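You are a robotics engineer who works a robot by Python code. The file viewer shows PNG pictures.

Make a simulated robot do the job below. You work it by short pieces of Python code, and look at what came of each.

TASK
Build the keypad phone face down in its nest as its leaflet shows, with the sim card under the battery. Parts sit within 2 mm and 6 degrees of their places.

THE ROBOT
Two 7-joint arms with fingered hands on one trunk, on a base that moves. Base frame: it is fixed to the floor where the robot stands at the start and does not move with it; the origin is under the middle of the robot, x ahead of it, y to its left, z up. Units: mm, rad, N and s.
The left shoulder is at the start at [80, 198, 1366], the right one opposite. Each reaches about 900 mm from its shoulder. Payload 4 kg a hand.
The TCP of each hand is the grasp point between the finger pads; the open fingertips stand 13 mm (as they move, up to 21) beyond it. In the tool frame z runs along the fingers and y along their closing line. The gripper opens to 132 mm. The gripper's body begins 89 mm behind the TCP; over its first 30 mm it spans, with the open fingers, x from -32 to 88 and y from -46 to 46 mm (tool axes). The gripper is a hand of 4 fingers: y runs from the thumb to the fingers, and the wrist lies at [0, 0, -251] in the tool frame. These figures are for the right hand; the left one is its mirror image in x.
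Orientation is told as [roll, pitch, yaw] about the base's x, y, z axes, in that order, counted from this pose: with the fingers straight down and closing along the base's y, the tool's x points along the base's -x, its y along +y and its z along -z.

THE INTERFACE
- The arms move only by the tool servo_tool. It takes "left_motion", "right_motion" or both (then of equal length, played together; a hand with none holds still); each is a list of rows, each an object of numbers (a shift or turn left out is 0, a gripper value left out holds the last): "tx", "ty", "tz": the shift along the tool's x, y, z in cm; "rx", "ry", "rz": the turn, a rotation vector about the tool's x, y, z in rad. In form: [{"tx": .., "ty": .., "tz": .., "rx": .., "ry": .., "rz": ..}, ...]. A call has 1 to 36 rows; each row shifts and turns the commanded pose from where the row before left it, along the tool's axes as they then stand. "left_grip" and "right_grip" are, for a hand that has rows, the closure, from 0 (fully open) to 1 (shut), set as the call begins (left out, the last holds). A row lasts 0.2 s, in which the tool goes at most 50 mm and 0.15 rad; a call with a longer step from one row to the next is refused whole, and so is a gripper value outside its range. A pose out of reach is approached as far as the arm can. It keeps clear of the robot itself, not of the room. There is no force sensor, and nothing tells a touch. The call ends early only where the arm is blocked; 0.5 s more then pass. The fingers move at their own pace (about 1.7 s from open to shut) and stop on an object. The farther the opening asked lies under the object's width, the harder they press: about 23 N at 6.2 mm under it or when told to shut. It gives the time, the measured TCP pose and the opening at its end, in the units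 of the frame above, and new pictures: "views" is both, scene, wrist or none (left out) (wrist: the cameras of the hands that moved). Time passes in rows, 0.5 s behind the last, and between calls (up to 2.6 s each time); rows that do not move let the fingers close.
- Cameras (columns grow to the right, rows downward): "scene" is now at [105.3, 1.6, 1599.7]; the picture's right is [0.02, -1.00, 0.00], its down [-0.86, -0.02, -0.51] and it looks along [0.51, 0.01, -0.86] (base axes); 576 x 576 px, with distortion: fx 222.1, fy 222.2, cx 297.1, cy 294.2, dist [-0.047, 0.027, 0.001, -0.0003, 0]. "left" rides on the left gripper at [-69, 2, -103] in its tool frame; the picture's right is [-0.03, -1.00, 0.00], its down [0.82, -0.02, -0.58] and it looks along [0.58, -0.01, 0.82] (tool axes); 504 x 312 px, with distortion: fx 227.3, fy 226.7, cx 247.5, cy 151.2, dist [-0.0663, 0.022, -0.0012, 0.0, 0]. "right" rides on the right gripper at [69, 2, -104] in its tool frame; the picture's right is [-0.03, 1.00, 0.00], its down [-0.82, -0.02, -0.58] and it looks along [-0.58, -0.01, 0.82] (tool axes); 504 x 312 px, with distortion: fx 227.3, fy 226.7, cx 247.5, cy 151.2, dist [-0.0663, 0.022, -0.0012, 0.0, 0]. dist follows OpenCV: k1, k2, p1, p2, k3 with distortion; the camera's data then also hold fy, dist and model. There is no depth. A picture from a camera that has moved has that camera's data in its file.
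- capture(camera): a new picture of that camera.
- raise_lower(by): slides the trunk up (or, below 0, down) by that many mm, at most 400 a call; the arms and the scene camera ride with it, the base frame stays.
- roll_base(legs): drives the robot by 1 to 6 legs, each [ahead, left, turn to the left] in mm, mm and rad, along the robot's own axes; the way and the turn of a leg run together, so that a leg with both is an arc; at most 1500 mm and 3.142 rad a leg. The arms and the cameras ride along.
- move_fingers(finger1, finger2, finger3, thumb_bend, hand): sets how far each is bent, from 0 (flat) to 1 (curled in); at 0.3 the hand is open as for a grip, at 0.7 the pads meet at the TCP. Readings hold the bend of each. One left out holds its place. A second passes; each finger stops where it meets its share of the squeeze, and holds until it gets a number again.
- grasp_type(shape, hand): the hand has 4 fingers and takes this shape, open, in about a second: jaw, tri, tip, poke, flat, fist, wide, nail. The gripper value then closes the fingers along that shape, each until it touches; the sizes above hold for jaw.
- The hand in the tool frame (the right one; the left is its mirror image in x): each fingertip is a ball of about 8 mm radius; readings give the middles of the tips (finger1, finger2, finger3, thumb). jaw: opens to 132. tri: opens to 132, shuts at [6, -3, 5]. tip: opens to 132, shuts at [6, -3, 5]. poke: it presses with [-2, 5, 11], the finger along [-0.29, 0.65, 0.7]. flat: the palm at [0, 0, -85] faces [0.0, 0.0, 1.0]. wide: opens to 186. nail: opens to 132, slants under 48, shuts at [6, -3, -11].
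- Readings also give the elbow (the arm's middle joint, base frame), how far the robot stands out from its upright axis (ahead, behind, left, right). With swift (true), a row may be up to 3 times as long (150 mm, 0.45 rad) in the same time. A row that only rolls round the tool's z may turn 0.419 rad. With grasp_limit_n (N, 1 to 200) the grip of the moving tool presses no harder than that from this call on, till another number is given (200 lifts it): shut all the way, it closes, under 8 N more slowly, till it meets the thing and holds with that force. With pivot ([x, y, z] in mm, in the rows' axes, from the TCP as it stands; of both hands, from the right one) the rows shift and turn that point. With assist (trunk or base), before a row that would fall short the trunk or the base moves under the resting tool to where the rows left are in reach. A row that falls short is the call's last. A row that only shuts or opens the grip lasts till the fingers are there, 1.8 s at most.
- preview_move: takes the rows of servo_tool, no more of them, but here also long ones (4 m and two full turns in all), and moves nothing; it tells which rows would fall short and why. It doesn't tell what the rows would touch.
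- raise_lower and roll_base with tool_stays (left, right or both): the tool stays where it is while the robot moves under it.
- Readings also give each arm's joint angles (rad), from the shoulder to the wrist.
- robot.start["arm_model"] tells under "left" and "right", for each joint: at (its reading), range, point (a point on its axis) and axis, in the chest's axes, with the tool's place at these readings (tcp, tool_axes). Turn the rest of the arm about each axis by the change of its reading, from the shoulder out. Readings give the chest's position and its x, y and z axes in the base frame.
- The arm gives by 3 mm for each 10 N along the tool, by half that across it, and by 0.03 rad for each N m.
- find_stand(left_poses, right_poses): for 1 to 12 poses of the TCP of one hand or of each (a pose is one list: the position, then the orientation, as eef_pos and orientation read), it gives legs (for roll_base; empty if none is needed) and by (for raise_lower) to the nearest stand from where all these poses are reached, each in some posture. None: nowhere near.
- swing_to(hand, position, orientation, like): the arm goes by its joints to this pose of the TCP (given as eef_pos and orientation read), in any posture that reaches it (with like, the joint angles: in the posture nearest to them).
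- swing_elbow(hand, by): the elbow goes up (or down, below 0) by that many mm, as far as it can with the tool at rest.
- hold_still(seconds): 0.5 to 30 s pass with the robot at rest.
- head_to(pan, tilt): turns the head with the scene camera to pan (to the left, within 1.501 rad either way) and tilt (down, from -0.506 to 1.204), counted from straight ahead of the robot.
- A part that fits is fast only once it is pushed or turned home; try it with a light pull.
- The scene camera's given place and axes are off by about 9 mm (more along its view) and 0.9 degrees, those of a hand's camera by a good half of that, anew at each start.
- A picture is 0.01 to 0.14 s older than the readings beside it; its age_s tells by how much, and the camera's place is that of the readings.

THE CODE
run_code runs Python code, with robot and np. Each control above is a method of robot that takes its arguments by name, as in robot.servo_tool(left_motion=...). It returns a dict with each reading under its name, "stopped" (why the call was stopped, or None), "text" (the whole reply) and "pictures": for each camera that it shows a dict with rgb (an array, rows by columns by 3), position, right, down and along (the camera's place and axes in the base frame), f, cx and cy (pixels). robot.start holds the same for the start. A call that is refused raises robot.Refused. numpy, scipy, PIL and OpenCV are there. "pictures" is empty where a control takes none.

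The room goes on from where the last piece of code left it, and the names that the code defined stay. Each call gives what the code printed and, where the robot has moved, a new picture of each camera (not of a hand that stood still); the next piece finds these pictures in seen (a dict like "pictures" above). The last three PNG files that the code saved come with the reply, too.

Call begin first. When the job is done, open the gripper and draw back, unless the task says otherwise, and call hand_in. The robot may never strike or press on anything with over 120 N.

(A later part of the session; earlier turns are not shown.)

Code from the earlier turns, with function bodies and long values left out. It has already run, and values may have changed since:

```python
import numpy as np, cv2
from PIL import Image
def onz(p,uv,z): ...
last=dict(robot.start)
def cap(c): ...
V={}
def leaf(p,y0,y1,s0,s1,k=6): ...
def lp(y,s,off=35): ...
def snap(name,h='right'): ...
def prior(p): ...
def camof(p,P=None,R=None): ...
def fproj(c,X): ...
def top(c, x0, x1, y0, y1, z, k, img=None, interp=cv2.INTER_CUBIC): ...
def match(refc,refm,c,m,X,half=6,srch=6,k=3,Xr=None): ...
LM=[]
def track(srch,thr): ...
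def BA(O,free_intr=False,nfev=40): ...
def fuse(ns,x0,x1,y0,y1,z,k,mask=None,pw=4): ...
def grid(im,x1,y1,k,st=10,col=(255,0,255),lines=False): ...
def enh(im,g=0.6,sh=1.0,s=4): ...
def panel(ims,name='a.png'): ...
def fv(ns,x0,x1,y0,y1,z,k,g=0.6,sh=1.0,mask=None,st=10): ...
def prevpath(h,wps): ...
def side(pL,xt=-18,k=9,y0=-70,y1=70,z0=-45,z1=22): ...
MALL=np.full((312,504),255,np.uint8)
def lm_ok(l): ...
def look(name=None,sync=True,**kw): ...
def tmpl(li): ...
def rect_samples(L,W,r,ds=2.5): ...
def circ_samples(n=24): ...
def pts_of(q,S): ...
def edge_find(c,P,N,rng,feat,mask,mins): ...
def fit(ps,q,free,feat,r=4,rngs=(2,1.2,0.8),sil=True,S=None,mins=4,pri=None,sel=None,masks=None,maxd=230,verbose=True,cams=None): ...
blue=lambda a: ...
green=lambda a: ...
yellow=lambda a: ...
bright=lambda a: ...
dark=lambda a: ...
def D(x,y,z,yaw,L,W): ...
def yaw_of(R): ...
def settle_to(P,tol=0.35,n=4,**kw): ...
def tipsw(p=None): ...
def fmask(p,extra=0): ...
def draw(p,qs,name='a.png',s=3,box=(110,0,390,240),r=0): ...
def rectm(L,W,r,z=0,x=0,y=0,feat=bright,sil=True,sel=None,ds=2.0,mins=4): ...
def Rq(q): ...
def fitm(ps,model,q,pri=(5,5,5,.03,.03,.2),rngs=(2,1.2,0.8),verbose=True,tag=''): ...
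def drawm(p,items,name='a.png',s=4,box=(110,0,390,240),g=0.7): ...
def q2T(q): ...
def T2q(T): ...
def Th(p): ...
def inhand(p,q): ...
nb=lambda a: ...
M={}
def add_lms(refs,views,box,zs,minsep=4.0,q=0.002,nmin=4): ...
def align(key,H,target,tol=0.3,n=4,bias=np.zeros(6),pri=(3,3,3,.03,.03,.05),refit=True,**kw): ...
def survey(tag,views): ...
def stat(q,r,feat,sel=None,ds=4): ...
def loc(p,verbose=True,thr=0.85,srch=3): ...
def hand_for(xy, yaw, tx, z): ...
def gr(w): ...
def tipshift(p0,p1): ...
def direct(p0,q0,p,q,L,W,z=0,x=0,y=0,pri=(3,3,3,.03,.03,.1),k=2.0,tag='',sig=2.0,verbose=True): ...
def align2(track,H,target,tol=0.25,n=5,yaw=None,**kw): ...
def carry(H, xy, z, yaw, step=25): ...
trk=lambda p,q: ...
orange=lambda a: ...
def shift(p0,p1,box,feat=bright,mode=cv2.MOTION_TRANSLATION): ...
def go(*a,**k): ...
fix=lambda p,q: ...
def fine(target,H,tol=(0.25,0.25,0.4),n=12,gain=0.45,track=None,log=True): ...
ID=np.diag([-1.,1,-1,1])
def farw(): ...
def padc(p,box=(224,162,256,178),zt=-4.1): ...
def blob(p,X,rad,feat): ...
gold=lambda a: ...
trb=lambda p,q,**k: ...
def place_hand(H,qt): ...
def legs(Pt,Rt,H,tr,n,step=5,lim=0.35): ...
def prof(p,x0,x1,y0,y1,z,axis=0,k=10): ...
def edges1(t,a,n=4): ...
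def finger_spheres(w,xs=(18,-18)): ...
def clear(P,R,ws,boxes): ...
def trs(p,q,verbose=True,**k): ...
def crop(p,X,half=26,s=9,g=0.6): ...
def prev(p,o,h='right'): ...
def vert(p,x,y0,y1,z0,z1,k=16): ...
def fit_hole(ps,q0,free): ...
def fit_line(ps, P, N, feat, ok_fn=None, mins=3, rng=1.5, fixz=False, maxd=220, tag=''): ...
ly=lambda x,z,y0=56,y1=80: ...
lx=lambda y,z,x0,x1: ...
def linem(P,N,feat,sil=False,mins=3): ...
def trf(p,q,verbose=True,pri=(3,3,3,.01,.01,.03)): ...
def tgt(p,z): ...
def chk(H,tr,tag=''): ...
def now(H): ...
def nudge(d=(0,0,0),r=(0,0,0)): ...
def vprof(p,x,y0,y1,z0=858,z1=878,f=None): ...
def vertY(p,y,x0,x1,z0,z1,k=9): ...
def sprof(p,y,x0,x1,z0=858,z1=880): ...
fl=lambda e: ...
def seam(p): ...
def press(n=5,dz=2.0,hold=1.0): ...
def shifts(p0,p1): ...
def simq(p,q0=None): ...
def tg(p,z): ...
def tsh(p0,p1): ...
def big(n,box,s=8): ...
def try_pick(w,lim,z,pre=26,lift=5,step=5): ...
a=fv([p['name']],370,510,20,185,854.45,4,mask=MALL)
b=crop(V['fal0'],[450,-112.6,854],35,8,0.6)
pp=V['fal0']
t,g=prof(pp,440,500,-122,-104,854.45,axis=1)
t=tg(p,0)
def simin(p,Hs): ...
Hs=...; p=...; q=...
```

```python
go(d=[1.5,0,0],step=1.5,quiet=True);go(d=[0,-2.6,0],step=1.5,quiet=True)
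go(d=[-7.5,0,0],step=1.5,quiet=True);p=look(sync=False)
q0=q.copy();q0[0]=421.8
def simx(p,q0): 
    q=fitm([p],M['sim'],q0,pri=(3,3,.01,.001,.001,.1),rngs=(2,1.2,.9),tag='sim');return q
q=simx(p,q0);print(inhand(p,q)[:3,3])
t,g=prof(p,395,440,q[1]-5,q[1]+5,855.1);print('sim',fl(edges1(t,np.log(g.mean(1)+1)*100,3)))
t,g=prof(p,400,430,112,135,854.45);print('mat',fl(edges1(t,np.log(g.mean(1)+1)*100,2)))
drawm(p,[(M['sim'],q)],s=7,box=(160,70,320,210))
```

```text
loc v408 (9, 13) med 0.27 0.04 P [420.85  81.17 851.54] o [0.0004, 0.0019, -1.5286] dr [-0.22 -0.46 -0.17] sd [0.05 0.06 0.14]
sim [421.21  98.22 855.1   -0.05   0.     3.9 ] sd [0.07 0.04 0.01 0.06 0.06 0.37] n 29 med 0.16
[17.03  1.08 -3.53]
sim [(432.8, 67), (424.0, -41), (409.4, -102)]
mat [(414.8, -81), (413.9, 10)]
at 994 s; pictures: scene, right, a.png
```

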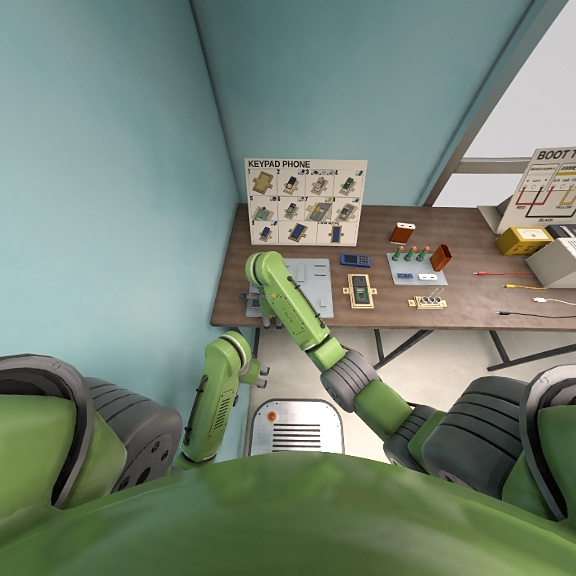

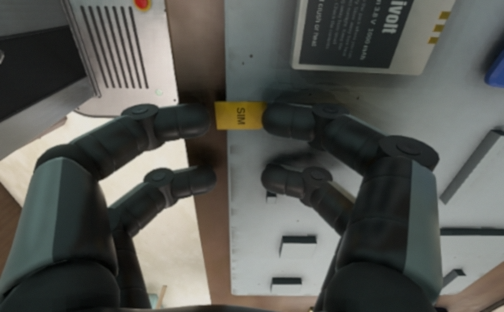

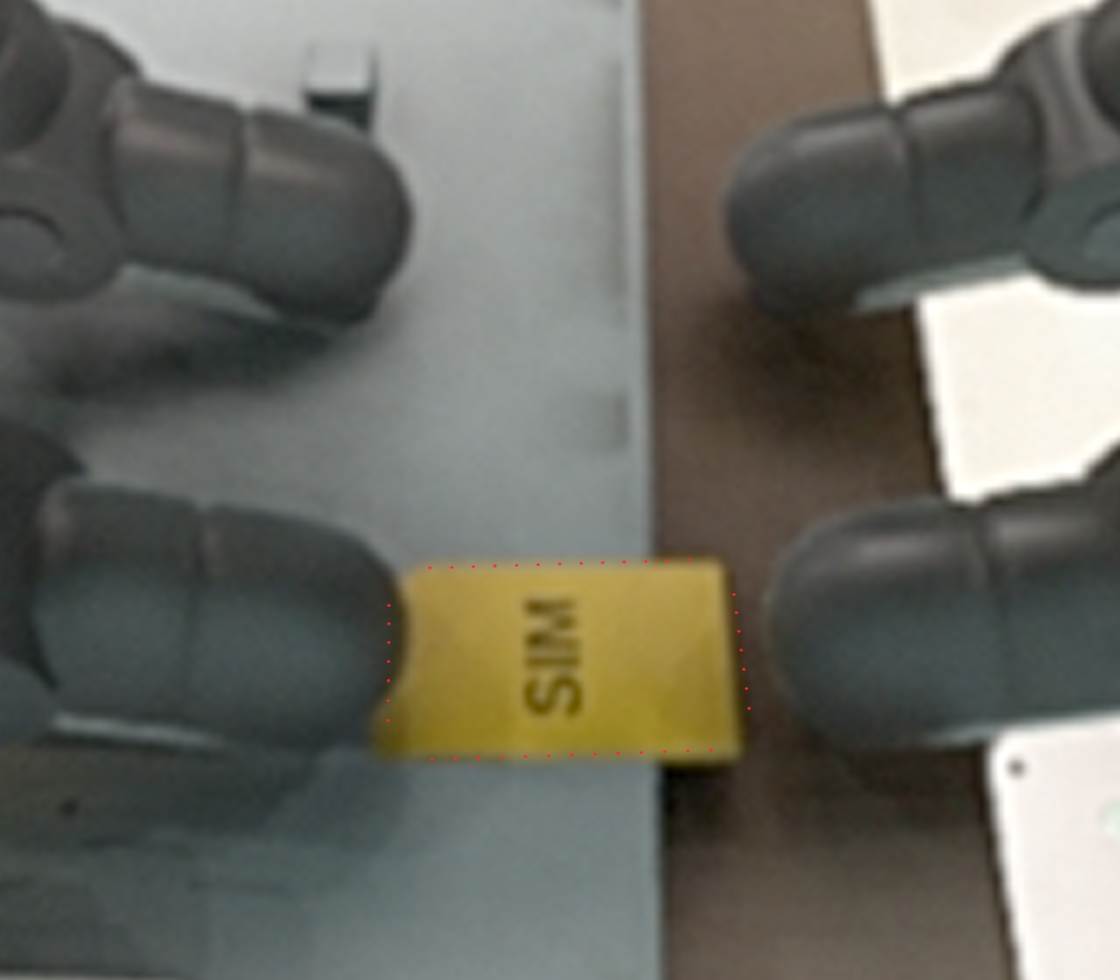

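```python
def overh(p,y):
    t,g=prof(p,398,416,y-5,y+5,855.1);a=edges1(t,np.log(g.mean(1)+1)*100,1)[0][0]
    t,g=prof(p,408,422,112,130,854.45);b=edges1(t,np.log(g.mean(1)+1)*100,1)[0][0];print('sim end',a,'mat',b,'overhang %.1f'%(b-a));return b-a
go(d=[-2.5,0,0],step=1,quiet=True);p=look(sync=False);o=overh(p,q[1])
if o<8.4: go(d=[-(9-o),0,0],step=1,quiet=True);p=look(sync=False);o=overh(p,q[1])
go(d=[1.2,0,0],step=1.2,quiet=True)
go(d=[0,0,20],step=3,quiet=True);p=look();overh(p,q[1])
drawm(p,[],s=7,box=(160,50,320,190))
```

```text
loc v409 (8, 13) med 0.28 0.04 P [418.43  80.58 850.58] o [-0.0, 0.0007, -1.529] dr [1.08 0.21 0.12] sd [0.06 0.06 0.15]
sim end 407.1 mat 414.8 overhang 7.7
loc v410 (8, 13) med 0.24 0.04 P [417.26  80.99 851.1 ] o [-0.0006, 0.0001, -1.529] dr [ 0.69 -0.39  0.27] sd [0.06 0.06 0.15]
sim end 406.0 mat 414.8 overhang 8.8
loc v411 (6, 16) med 0.26 0.03 P [418.43  80.5  870.16] o [-0.0013, 0.0016, -1.5275] dr [ 0.52 -0.36 -0.62] sd [0.06 0.07 0.21]
sim end 406.1 mat 414.9 overhang 8.8
at 999 s; pictures: scene, right, a.png
```

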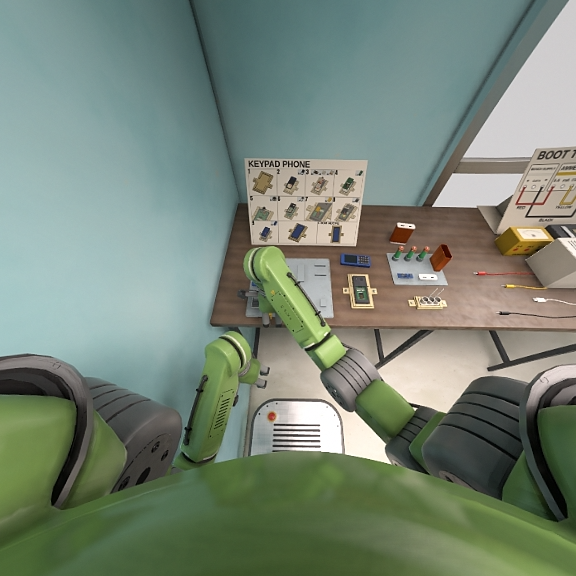

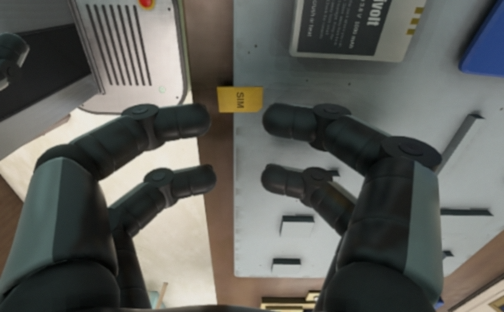

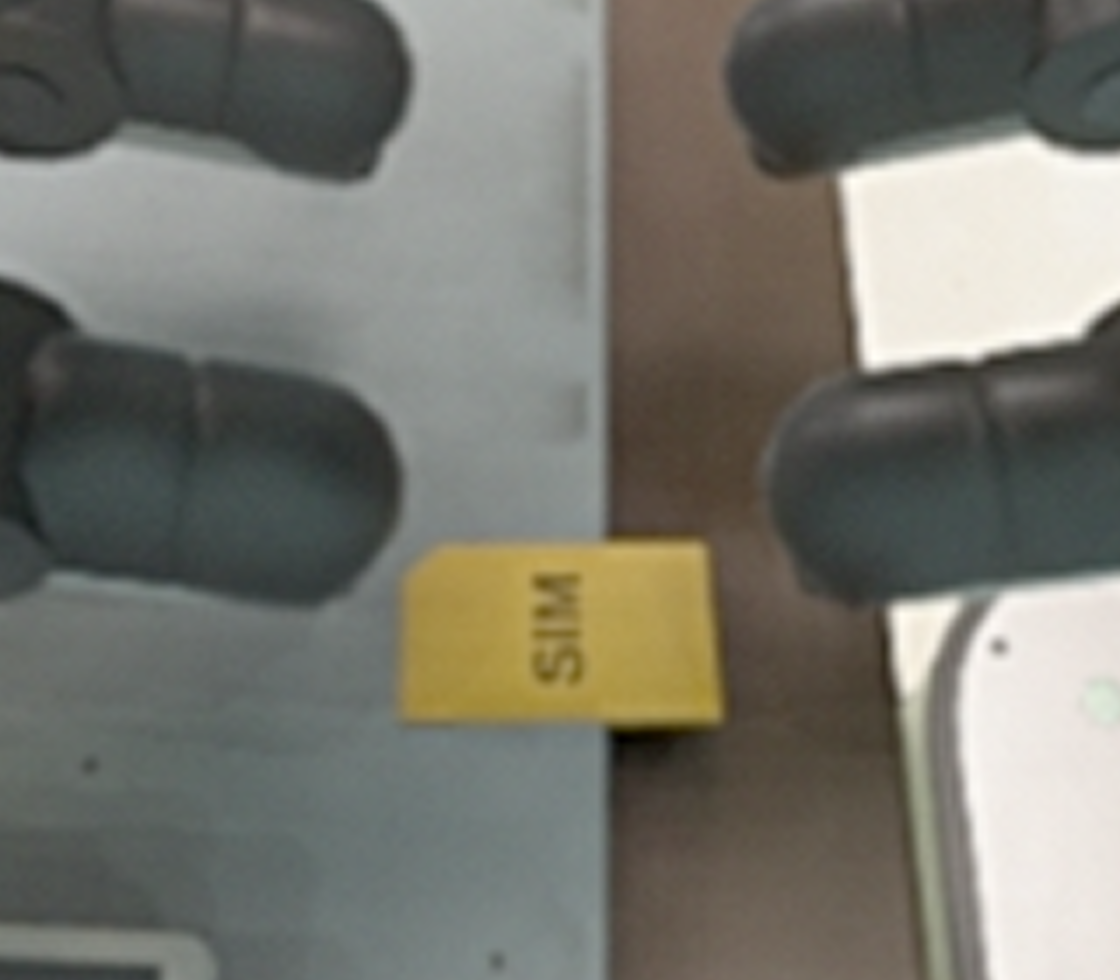

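```python
qsim=fitm([p],M['sim'],[418.5,98,855.3,0,0,0.04],pri=(3,3,.01,.001,.001,.1),tag='sim')
ys=0.04
go(d=[0,0,20],quiet=True)
print(prev(hand_for((409.6,97.7),ys,-18,890),[0,0,ys]))
go([430,80,892],[0,0,-0.8],quiet=True,grip=gr(16));go(hand_for((409.6,97.7),ys,-18,885),[0,0,ys]);go(d=[0,0,-20])
print(last['right_fingertips'],last['right_joint angles'])
p=look();q=simx(p,qsim);drawm(p,[(M['sim'],q)])
```

```text
sim [417.96  98.27 855.3   -0.01   0.     3.85] sd [0.05 0.05 0.01 0.06 0.06 0.47] n 28 med 0.10
every row is in reach
right fingertips at the last pose, as now bent (base frame): [[372.0, 117.0, 901.0], [408.0, 118.0, 901.0], [410.0, 78.0, 901.0], [373.0, 77.0, 901.0]]
r cmd [391.61  96.98 885.  ] err [-0.41  0.52  0.5 ] mrad [-6. -5.  2.] w 15.9
r cmd [391.61  96.98 865.  ] err [-1.71  1.02 -0.1 ] mrad [-6. -4. -1.] w 15.9
[[18.4, 15.7, -10.6], [-17.4, 15.9, -9.9], [-18.4, -16.1, -10.9], [18.6, -15.3, -11.0]] [-0.766, -0.248, 1.381, 0.75, 2.218, 2.407, 1.379]
loc v412 (9, 1) med 0.20 0.04 P [391.2   98.17 865.81] o [-0.006, -0.0043, 0.04] dr [0.8  0.09 0.98] sd [0.42 0.17 0.29]
sim [418.18  98.32 855.3   -0.01   0.     3.18] sd [0.07 0.06 0.01 0.06 0.06 0.67] n 17 med 0.06
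at 1006 s; pictures: scene, right, a.png
```

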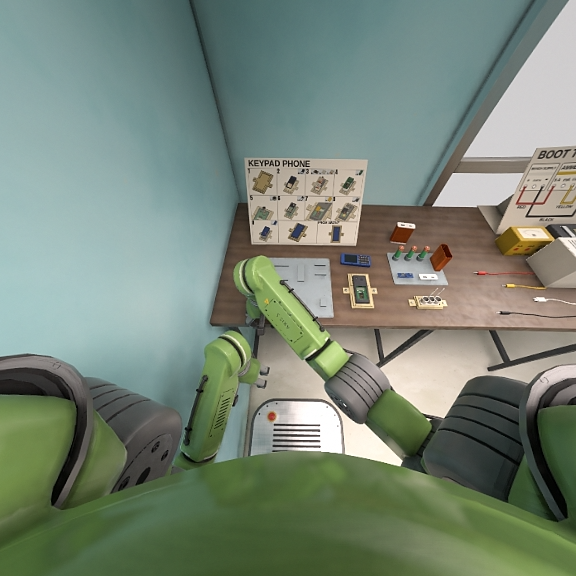

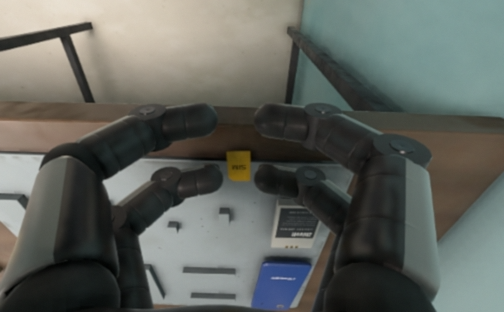

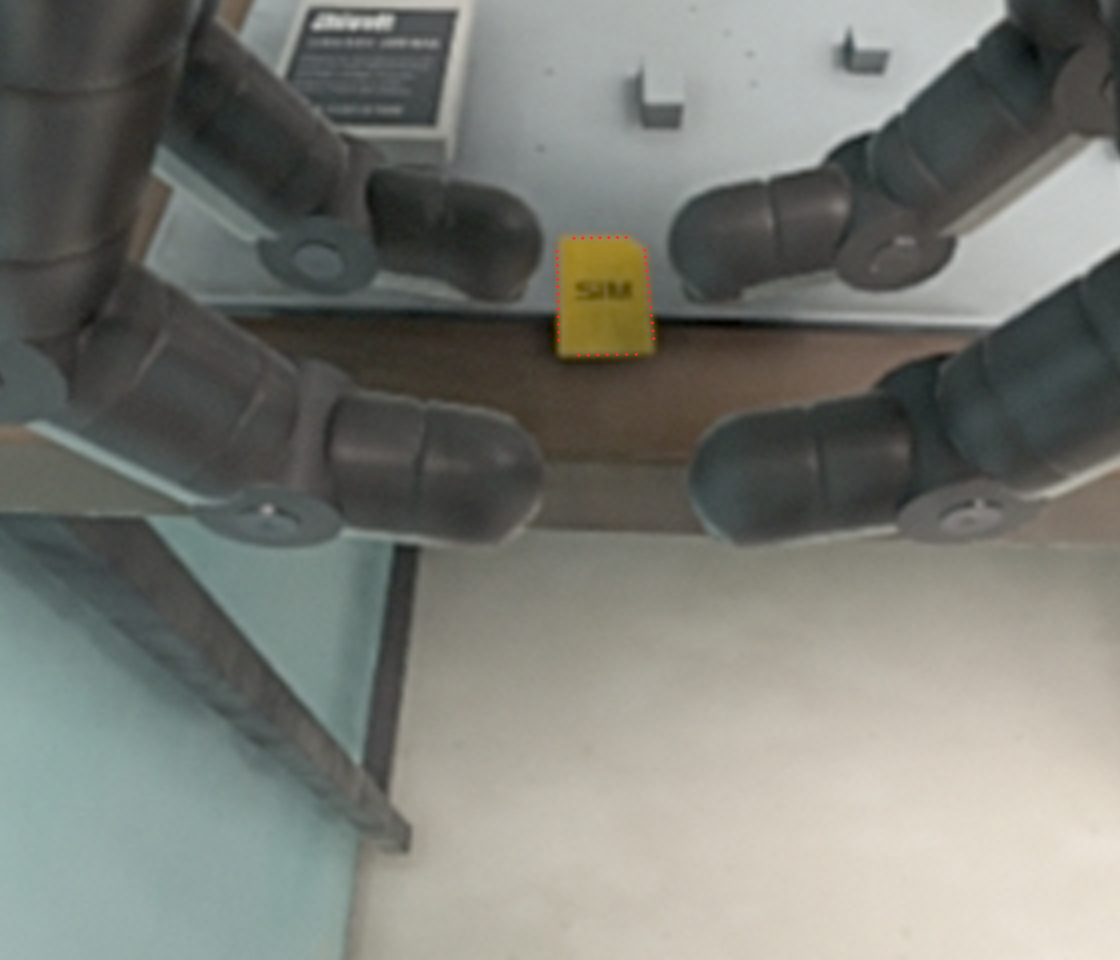

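```python
def simq2(p): return fitm([p],M['sim'],qsim,pri=(.3,3,.01,.001,.001,.1),rngs=(1.5,.9),verbose=False)
qsim=np.array([418.55,98.3,855.5,0,0,0.05])
def tg2(p,xn,z):
    q=simq2(p);y=yaw_of(p['est'][1]);return hand_for((xn,q[1]+(xn-q[0])*np.tan(0.05)),y,-17.9,z)
nudge([0,0,0],[0.005,0.004,0.008])
p,_,_=fine(lambda p:tg2(p,421.5,854.5),ID,tol=(.8,.5,.7),n=4);pa=p
def tsh2(p0,p1):
    f=lambda a:np.log(a.mean(2)+8)*60
    return [np.round(shift(p0,p1,box,f),2).tolist() for box in((182,168,214,190),(262,168,294,190))]
for i in range(6):
    go(d=[0,0,-0.7 if i else -1.6],step=1,quiet=True);p=look(verbose=False);print(p['est'][0],p['nlm'],np.round(prior(p)[0],1),tsh2(pa,p),last['right_fingertips'][1:3])
    if p['est'][0][2]<850.8: break
drawm(p,[(M['sim'],simq2(p))],s=7,box=(160,120,320,230))
```

```text
0 err [ 13.08  -0.21 -10.89]  15.9
1 err [ 1.29  0.12 -1.77] cmd [11.11  0.   -9.26] got [11.78  0.08 -9.13] 15.9
2 err [ 0.59  0.3  -0.32] cmd [ 1.1  0.  -1.5] got [ 0.7  -0.43 -1.44] 15.9
part [403.03  97.36 854.82] [0.18 0.25 2.8 ] hand [403.03  97.36 854.82] nlm (8, 0)
[403.31  97.83 852.72] (8, 0) [403.6  98.7 853.8] [[0.02, -0.01, 0.99], [0.43, 0.08, 0.98]] [[-17.4, 15.9, -9.9], [-18.4, -16.1, -10.9]]
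[403.3   97.82 852.76] (8, 0) [403.6  98.7 853.8] [[-0.0, 0.03, 0.99], [0.35, 0.06, 0.99]] [[-17.4, 15.9, -9.9], [-18.4, -16.1, -10.9]]
[402.85  97.88 851.64] (8, 0) [403.   97.4 851.9] [[-0.11, -0.03, 0.98], [0.77, 0.18, 0.97]] [[-17.4, 15.9, -9.9], [-18.4, -16.1, -10.9]]
[402.87  97.92 851.67] (8, 0) [403.   97.4 851.9] [[-0.05, -0.04, 0.98], [0.75, 0.15, 0.97]] [[-17.4, 15.9, -9.9], [-18.4, -16.1, -10.9]]
[403.55  97.54 851.01] (8, 0) [403.   97.4 850.5] [[0.27, 0.26, 0.98], [0.73, 0.12, 0.96]] [[-17.4, 15.9, -9.9], [-18.4, -16.1, -10.9]]
[403.93  97.82 850.75] (8, 0) [403.8  97.5 850.5] [[-0.07, 0.28, 0.97], [1.1, 0.03, 0.96]] [[-17.4, 15.9, -9.9], [-18.4, -16.1, -10.9]]
at 1016 s; pictures: scene, right, a.png
```

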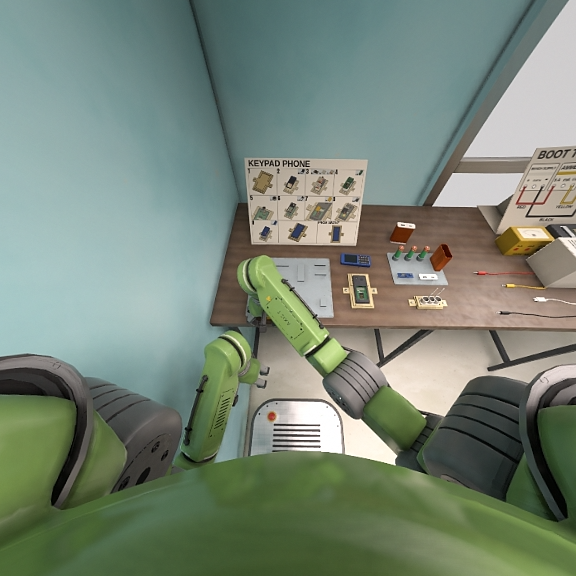

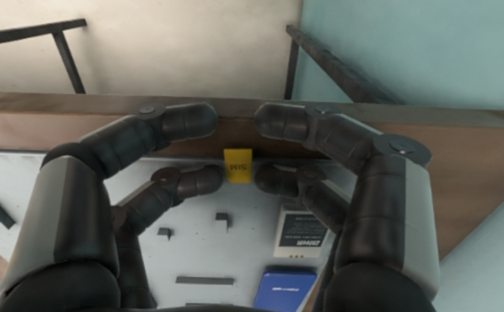

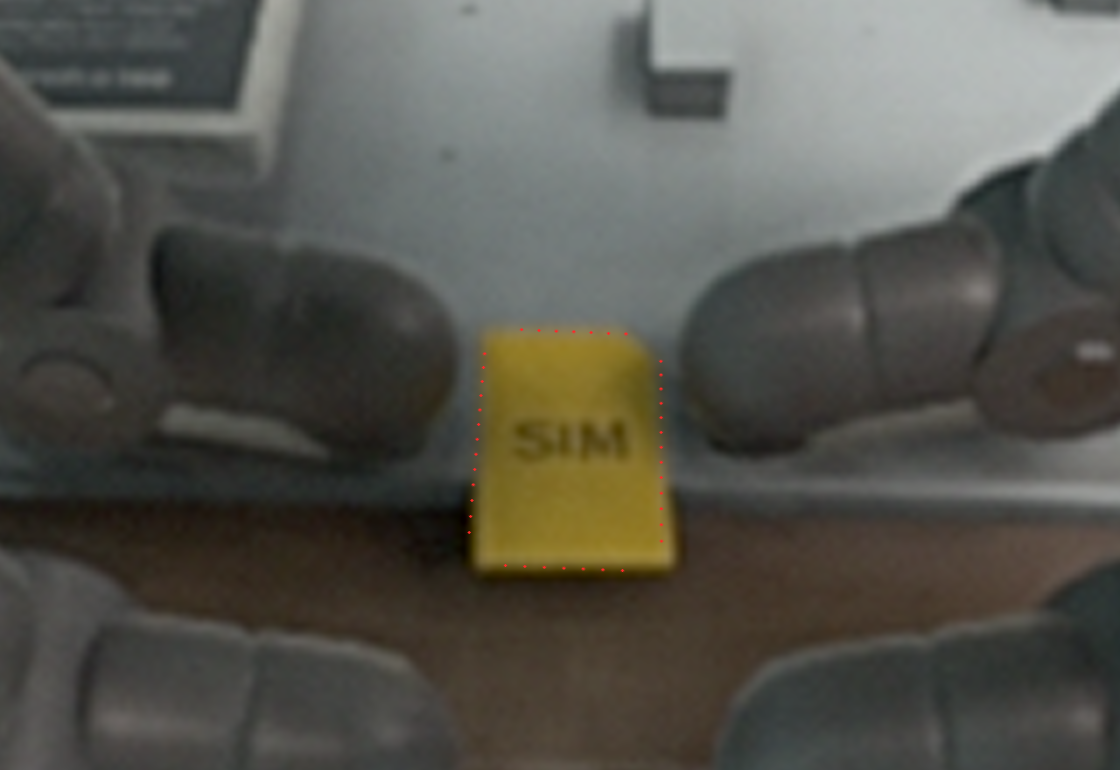

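```python
p1=p;seq=[p]
for i in range(2):
    go(d=[0,0,-0.8],step=1,quiet=True);p=look(verbose=False,sync=False);seq.append(p);print(p['est'][0],p['nlm'],np.round(prior(p)[0],1),tsh2(pa,p),tsh2(p1,p),last['right_fingertips'][1:3])
go(d=[0,0,4],step=1,quiet=True);p=look(verbose=False);print(p['est'][0],tsh2(pa,p))
Image.fromarray(np.vstack([drawm(k,[],s=8,box=(170,158,305,198),name=None) for k in(pa,seq[0],seq[-1])])).save('a.png')
```

```text
[403.98  97.73 850.63] (8, 0) [403.8  97.5 850.4] [[-0.34, 0.35, 0.97], [1.88, 0.21, 0.96]] [[-0.2, 0.11, 1.0], [0.71, 0.25, 0.99]] [[-18.3, 16.6, -11.6], [-17.7, -17.0, -10.4]]
[403.6   97.71 850.8 ] (8, 0) [403.4  97.7 850.8] [[-0.33, 0.12, 0.97], [3.1, 0.11, 0.93]] [[-0.19, -0.11, 0.99], [2.07, 0.2, 0.98]] [[-18.3, 16.6, -11.6], [-17.7, -17.0, -10.4]]
[402.77  98.18 852.2 ] [[-2.24, -0.09, 0.98], [1.93, -0.16, 0.96]]
at 1020 s; pictures: scene, a.png
```

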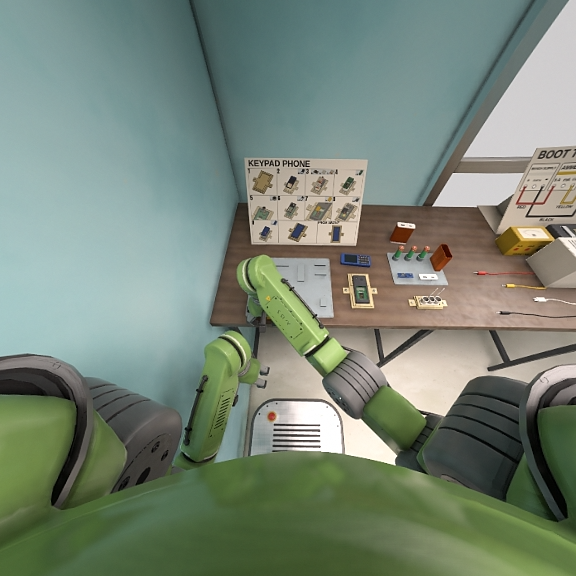

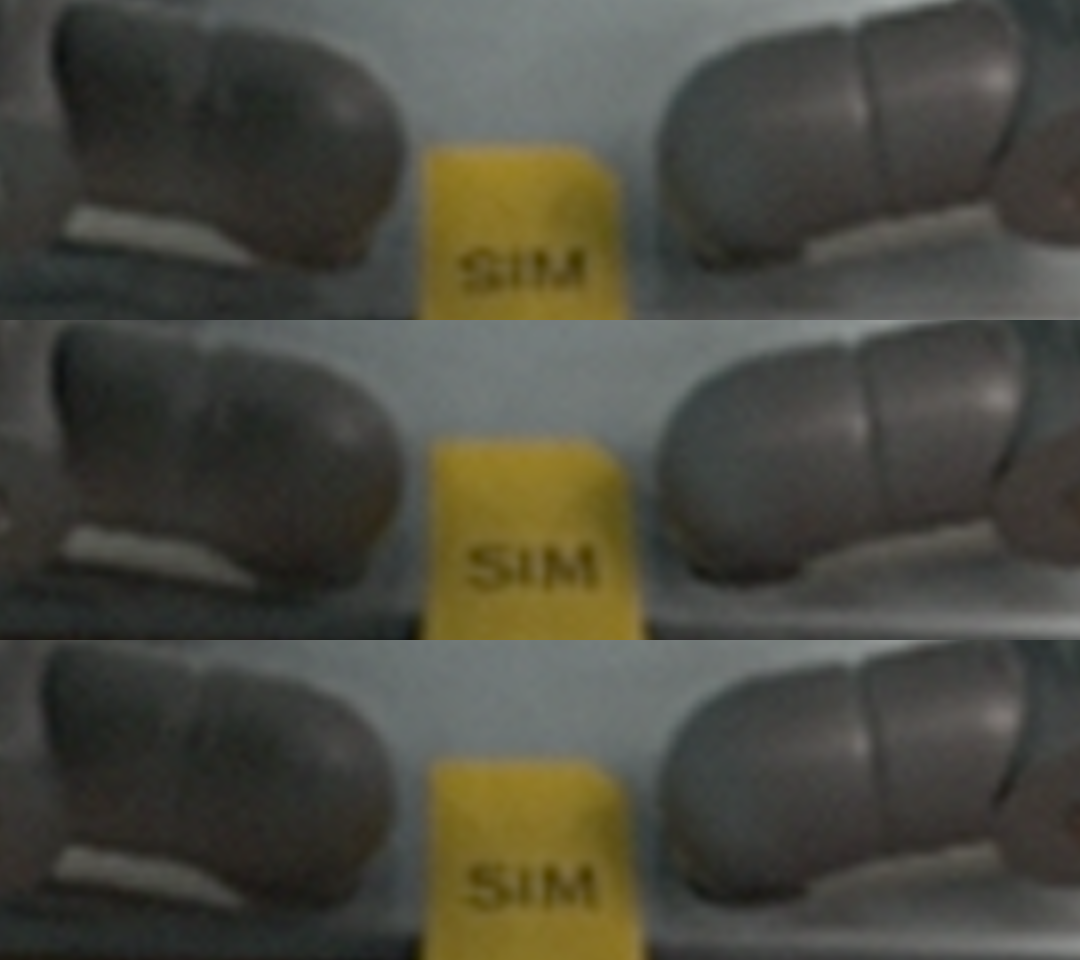

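```python
go(d=[0,0,2],quiet=True)
def simq2(p):
    p['mask']=MALL;return fitm([p],M['sim'],qsim,pri=(.3,3,.01,.001,.001,.01),rngs=(1.2,.8),verbose=False)
qsim=np.array([418.55,98.3,855.5,0,0,0.042])
p,_,_=fine(lambda p:tg2(p,409.3,853.5),ID,tol=(.7,.5,.9),n=4)
p,_,_=fine(lambda p:tg2(p,409.3,850.3),ID,tol=(.7,.45,.3),n=9,gain=0.4)
q=simq2(p);print(q,inhand(p,q)[:3,3],prior(p)[0],last['right_fingertips'])
drawm(p,[(M['sim'],q)],s=7,box=(160,120,320,230))
```

```text
0 err [-11.44  -1.04  -0.13]  17.0
1 err [-2.09 -0.2  -0.67] cmd [-9.73 -0.47  0.  ] got [-9.35 -1.09  0.54] 17.0
2 err [ 0.08 -0.7  -0.25] cmd [-1.78  0.   -0.3 ] got [-2.17  0.55 -0.42] 17.0
3 err [ 0.1  -0.71 -0.23] cmd [ 0.   -0.31  0.  ] got [-0.02 -0.01 -0.02] 17.0
part [391.32  97.44 853.73] [0.15 0.08 2.75] hand [391.32  97.44 853.73] nlm (5, 0)
0 err [ 0.1  -0.7  -3.43]  17.0
1 err [ 0.23 -0.2  -1.18] cmd [ 0.   -0.28 -2.91] got [-0.14 -0.4  -2.25] 17.0
2 err [-0.87  0.21 -0.47] cmd [ 0.    0.   -0.47] got [ 1.11 -0.23 -0.71] 17.0
3 err [-0.48  0.12  0.13] cmd [-0.35  0.   -0.19] got [-0.39 -0.01 -0.6 ] 17.1
part [391.9   96.79 850.17] [0.2  0.07 2.78] hand [391.9   96.79 850.17] nlm (3, 0)
[418.14  98.22 855.5   -0.     0.     0.05] [-26.27   0.18  -5.36] [391.84  96.6  849.98] [[18.4, 15.7, -10.6], [-17.8, 16.7, -10.5], [-17.6, -15.4, -11.5], [18.8, -15.8, -9.8]]
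at 1028 s; pictures: scene, right, a.png
```

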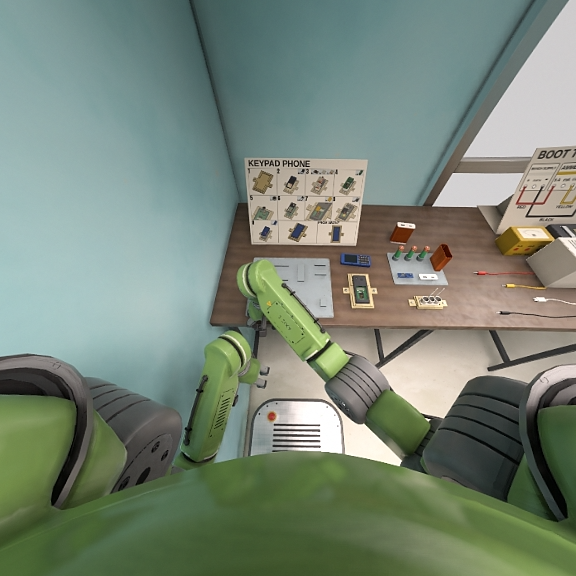

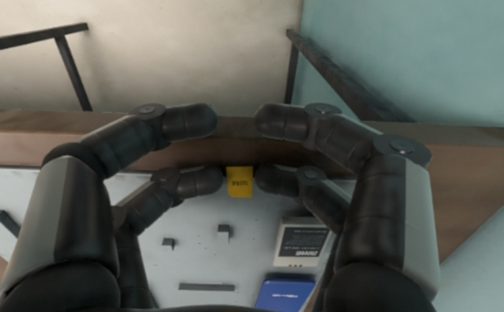

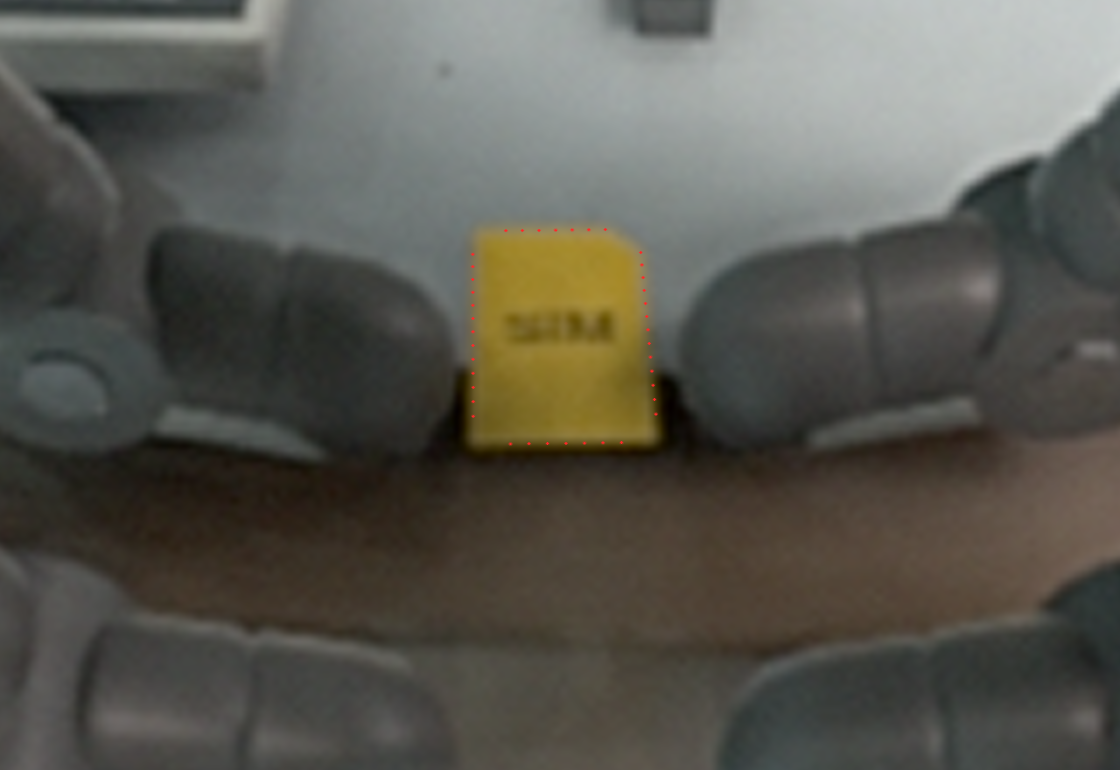

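```python
pb=p;qb0=q.copy()
go(d=[0,0,0],grip=gr(7.5),pad=10,grasp_limit_n=2);print(last['right_fingertips'])
pg=look();print(shift(pb,pg,(228,176,252,202)));a=drawm(pg,[],s=8,box=(175,155,305,210),name=None)
go(d=[0,0,3.5],step=1.5);print(last['right_fingertips'])
p=look();print(shift(pg,p,(231,176,249,192)))
b=drawm(p,[],s=8,box=(175,155,305,210),name=None);Image.fromarray(np.vstack([a,b])).save('a.png')
```

```text
r cmd [391.9   96.79 850.17] err [-0.    0.11  0.53] mrad [ 1. -2. -0.] w 8.5
[[17.4, 12.3, -10.3], [-17.9, 11.8, -10.7], [-17.8, -11.3, -10.8], [18.8, -12.3, -9.4]]
loc v433 (2, 0) med 0.11 0.00 P [392.02  96.59 850.49] o [0.0035, -0.0002, 0.048] dr [ 0.   -0.06  0.06] sd [0.46 0.22 0.31]
[ 1.09 -0.36  0.89]
r cmd [392.02  96.59 853.99] err [ 0.18  0.01 -0.19] mrad [ 0.  1. -0.] w 8.5
[[17.4, 12.3, -10.3], [-17.9, 11.8, -10.7], [-17.8, -11.3, -10.8], [18.8, -12.3, -9.4]]
loc v434 (5, 0) med 0.12 0.00 P [391.8   96.65 853.57] o [0.0034, 0.0011, 0.0496] dr [-0.3  -0.29 -0.63] sd [0.44 0.18 0.29]
[-0.71 -1.66  0.96]
at 1034 s; pictures: scene, right, a.png
```

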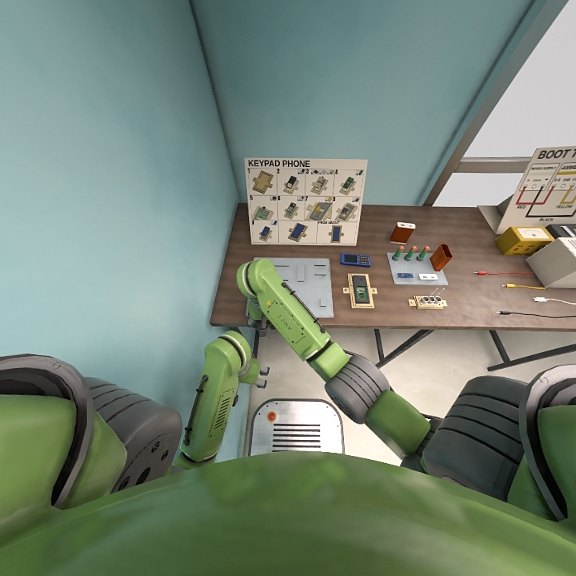

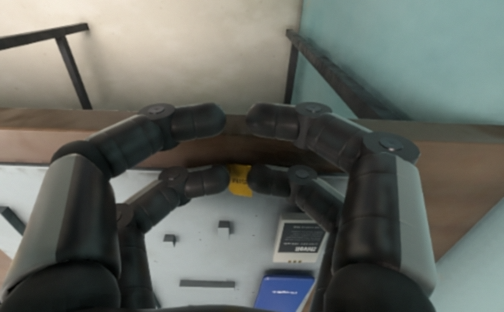

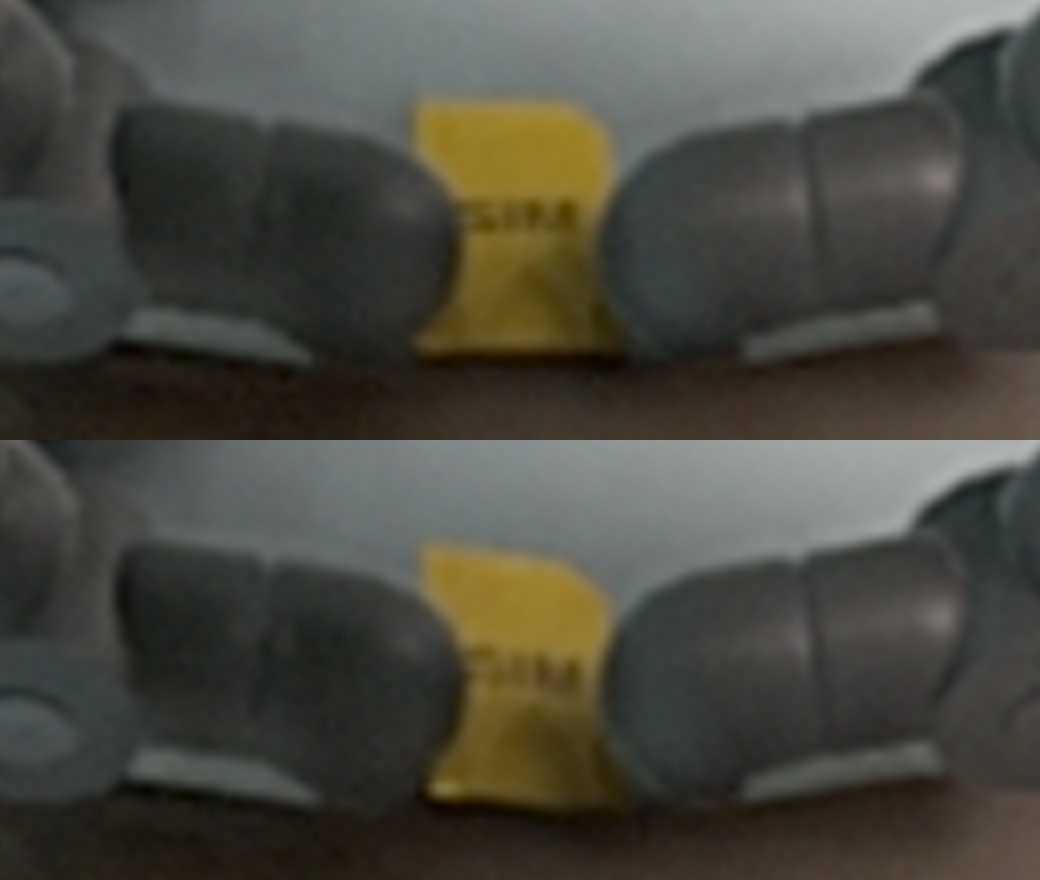

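```python
go(d=[0,0,-2.9],step=1);p=look();a=drawm(p,[],s=8,box=(175,155,305,210),name=None)
go(d=[0,0,0],grip=gr(15),pad=6,grasp_limit_n=200);p=look()
b=drawm(p,[],s=8,box=(175,155,305,210),name=None);Image.fromarray(np.vstack([a,b])).save('a.png')
p['mask']=MALL;q=fitm([p],M['sim'],qb0,pri=(3,3,.01,.001,.001,.1),tag='sim');print(inhand(p,q)[:3,3],shift(pb,p,(228,172,252,202)))
```

```text
r cmd [391.8   96.65 850.67] err [-0.    0.25  1.13] mrad [ 1. -2. -2.] w 8.7
loc v435 (2, 0) med 0.15 0.00 P [391.2   96.61 851.87] o [0.0036, 0.0005, 0.0483] dr [-0.28 -0.   -0.54] sd [0.46 0.23 0.31]
r cmd [391.2   96.61 851.87] err [ 0.2   0.09 -0.47] mrad [ 0.  1. -0.] w 16.1
loc v436 (3, 0) med 0.12 0.00 P [390.91  96.33 851.51] o [0.0036, 0.0019, 0.0484] dr [-0.21 -0.07 -0.46] sd [0.44 0.21 0.3 ]
sim [418.03  97.35 855.5   -0.     0.     3.01] sd [0.05 0.11 0.01 0.06 0.06 0.97] n 10 med 0.06
[-27.13  -0.28  -4.04] [-3.59 -1.69  0.91]
at 1037 s; pictures: scene, right, a.png
```

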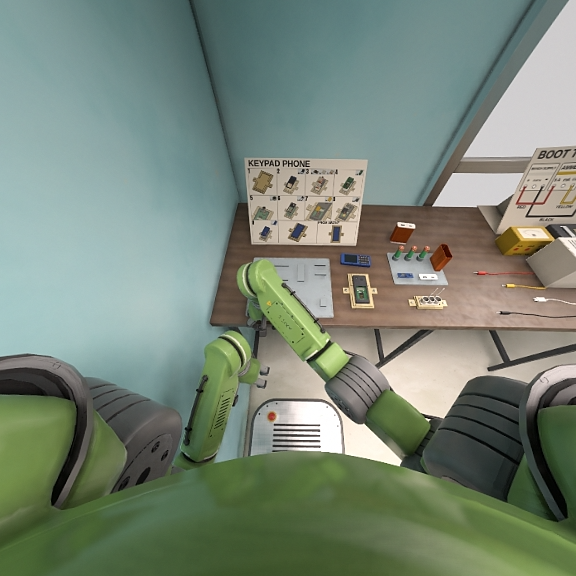

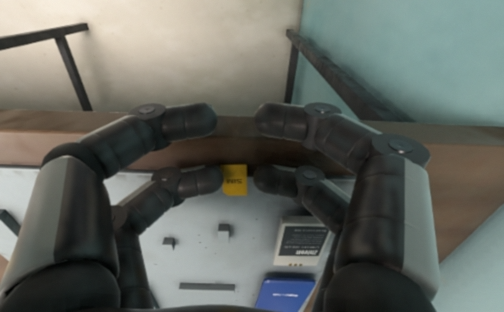

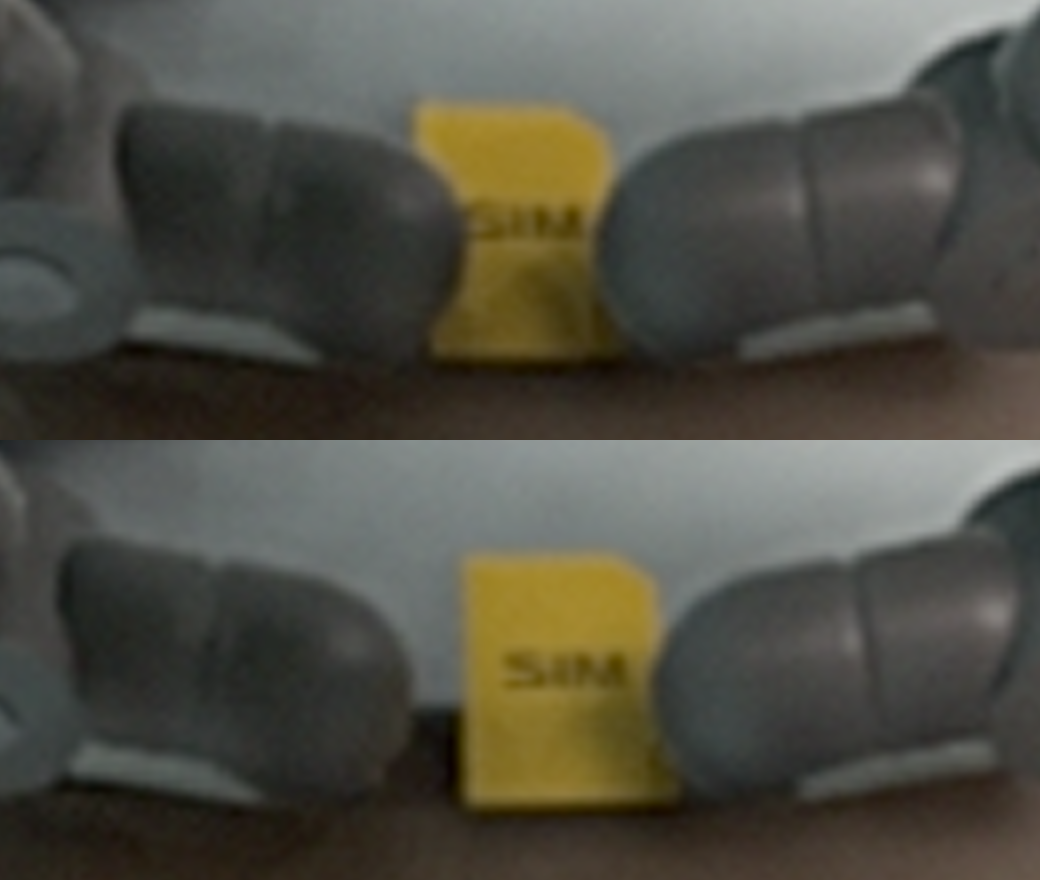

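```python
go(d=[0,0,2.5],step=1,quiet=True);p=look()
p['mask']=MALL;qsim=fitm([p],M['sim'],[418.05,95.4,855.5,0,0,0.04],pri=(3,3,.01,.001,.001,.1),tag='sim');print(inhand(p,qsim)[:3,3])
# landmarks from a close view with a good fix (the first touch view), put on known planes
def plane_lms(ref,boxes,maxn=60):
    c=camof(ref);g=cv2.cvtColor(ref['rgb'],cv2.COLOR_RGB2GRAY);m=cv2.erode(fmask(ref),np.ones((9,9),np.uint8));m[:8]=0;m[249:]=0;n=0
    for uv in cv2.goodFeaturesToTrack(cv2.GaussianBlur(g,(0,0),0.8),400,0.002,4,mask=m,blockSize=5).reshape(-1,2):
        for b in boxes:
            X=onz(c,uv,b[4])
            if b[0]<X[0]<b[1] and b[2]<X[1]<b[3]: LM.append(dict(X=X,ref=ref['name'],uv=uv,n=4,err=0.3));n+=1;break
    print('added',n)
n0=len(LM);plane_lms(pa,[(443,492,127,157,867.6),(459,477,82,93,860.7),(437,446,39,49,860.7),(478,489,39,50,860.7)]);SL=(n0,len(LM))
for n in('v431','v432','v433','v434','v435','v436'): loc(V[n])
print(pb['name'])
drawm(p,[(M['sim'],qsim)],s=7,box=(160,120,320,230))
```

```text
loc v437 (5, 0) med 0.11 0.00 P [391.14  96.87 852.76] o [0.0024, 0.001, 0.048] dr [ 0.13 -0.27  0.01] sd [0.43 0.19 0.29]
sim [416.96  95.39 855.5   -0.     0.     0.09] sd [0.07 0.04 0.01 0.06 0.06 0.41] n 31 med 0.16
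[-25.72  -2.71  -2.77]
added 16
loc v431 (10, 0) med 0.16 0.00 P [392.44  96.79 850.73] o [0.0031, 0.0006, 0.0488] dr [ 0.57 -0.71  0.32] sd [0.28 0.11 0.19]
loc v432 (10, 0) med 0.15 0.00 P [392.08  96.86 850.07] o [0.0034, 0.0013, 0.0486] dr [0.24 0.26 0.08] sd [0.28 0.11 0.19]
loc v433 (9, 0) med 0.15 0.00 P [392.13  96.58 850.46] o [0.0034, -0.0002, 0.0482] dr [ 0.11 -0.07  0.03] sd [0.28 0.12 0.19]
loc v434 (16, 0) med 0.09 0.00 P [391.83  96.72 853.49] o [0.0034, 0.0011, 0.0495] dr [-0.27 -0.22 -0.71] sd [0.25 0.11 0.18]
loc v435 (10, 0) med 0.24 0.00 P [391.83  96.86 851.43] o [0.0036, 0.0005, 0.0486] dr [ 0.35  0.25 -0.99] sd [0.29 0.12 0.2 ]
loc v436 (10, 0) med 0.24 0.00 P [391.53  96.61 851.13] o [0.0035, 0.0019, 0.0486] dr [ 0.42  0.2  -0.84] sd [0.29 0.12 0.2 ]
v432
at 1039 s; pictures: scene, a.png
```

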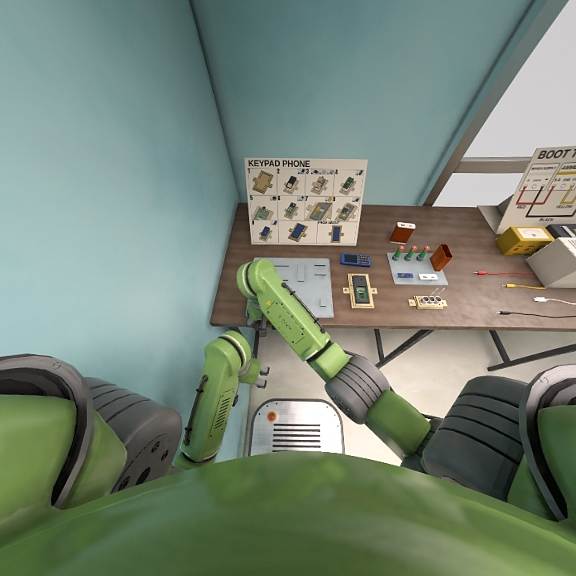

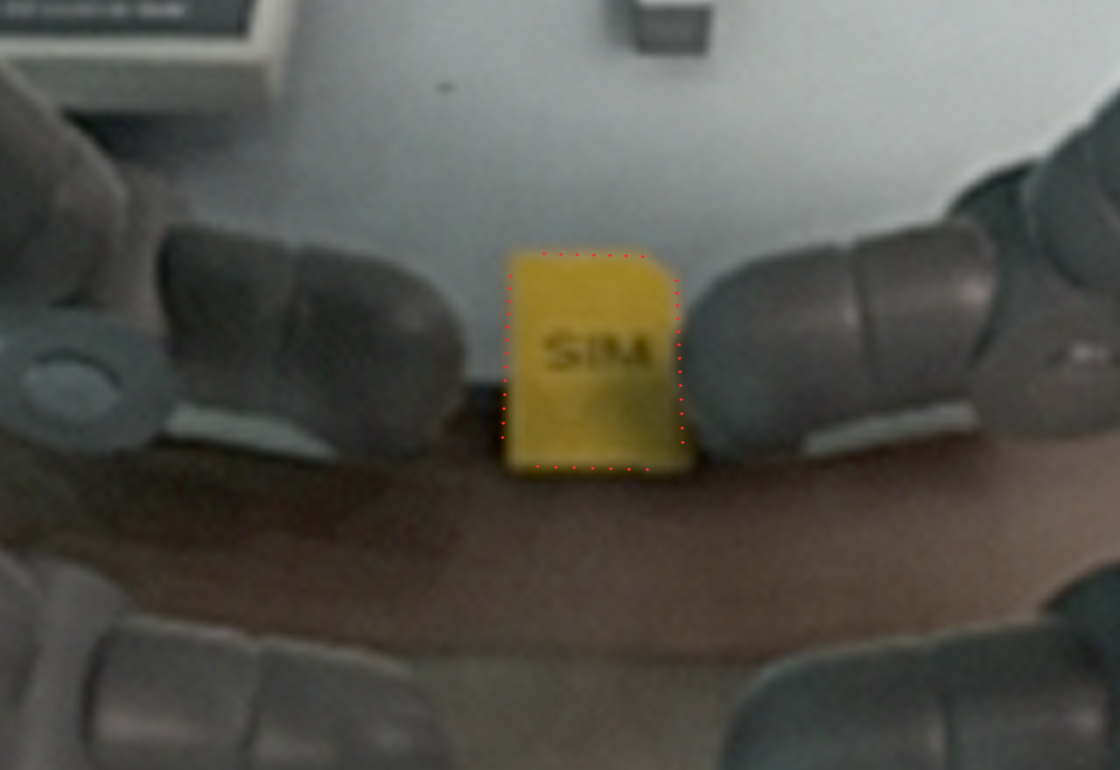

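```python
p=look();p['mask']=MALL;qsim=fitm([p],M['sim'],qsim,pri=(3,3,.01,.001,.001,.1),tag='sim')
def simq2(p):
    p['mask']=MALL;return fitm([p],M['sim'],qsim,pri=(1,3,.01,.001,.001,.01),rngs=(1.2,.8),verbose=False)
def tg2(p,xn,z):
    q=simq2(p);y=yaw_of(p['est'][1]);return hand_for((xn,q[1]+(xn-q[0])*np.tan(0.012)),y,-17.9,z)
go(tg2(p,409.2,853.2),[0.002,0.001,0.012],quiet=True)
p,_,_=fine(lambda p:tg2(p,409.2,852.8),ID,tol=(.7,.5,.9),n=3)
p,_,_=fine(lambda p:tg2(p,409.2,849.3),ID,tol=(.6,.5,.3),n=9,gain=0.4)
q=simq2(p);print(q,inhand(p,q)[:3,3],prior(p)[0],last['right_fingertips'],np.degrees(yaw_of(p['est'][1])))
drawm(p,[(M['sim'],q)],s=7,box=(160,120,320,230))
```

```text
loc v438 (15, 0) med 0.07 0.00 P [391.27  96.92 852.68] o [0.0024, 0.001, 0.0481] dr [ 0.27 -0.22 -0.07] sd [0.25 0.11 0.17]
sim [417.06  95.35 855.5   -0.     0.     1.14] sd [0.07 0.04 0.01 0.06 0.06 0.42] n 30 med 0.14
0 err [-0.23  0.46 -0.94]  16.1
1 err [-0.2   0.43 -0.98] cmd [ 0.    0.21 -0.42] got [-0.02 -0.01  0.04] 16.1
2 err [-0.26 -0.23 -0.17] cmd [ 0.    0.2  -0.44] got [ 0.06  0.61 -0.81] 16.1
part [391.56  94.84 852.97] [0.06 0.18 0.86] hand [391.56  94.84 852.97] nlm (16, 0)
0 err [-0.27 -0.17 -3.67]  16.1
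1 err [ 0.2   0.55 -0.92] cmd [ 0.    0.   -3.12] got [-0.47 -0.65 -2.75] 16.1
2 err [-0.29  0.38  0.12] cmd [ 0.    0.22 -0.37] got [ 0.5   0.32 -1.04] 16.1
part [391.59  94.5  849.18] [0.05 0.09 0.82] hand [391.59  94.5  849.18] nlm (9, 0)
[417.04  95.22 855.5   -0.     0.     0.01] [-25.44   0.37  -6.36] [390.94  95.14 849.08] [[17.6, 16.1, -9.5], [-18.0, 16.6, -11.8], [-18.1, -15.8, -10.1], [19.3, -17.1, -10.1]] 0.8153077455357414
at 1043 s; pictures: scene, right, a.png
```

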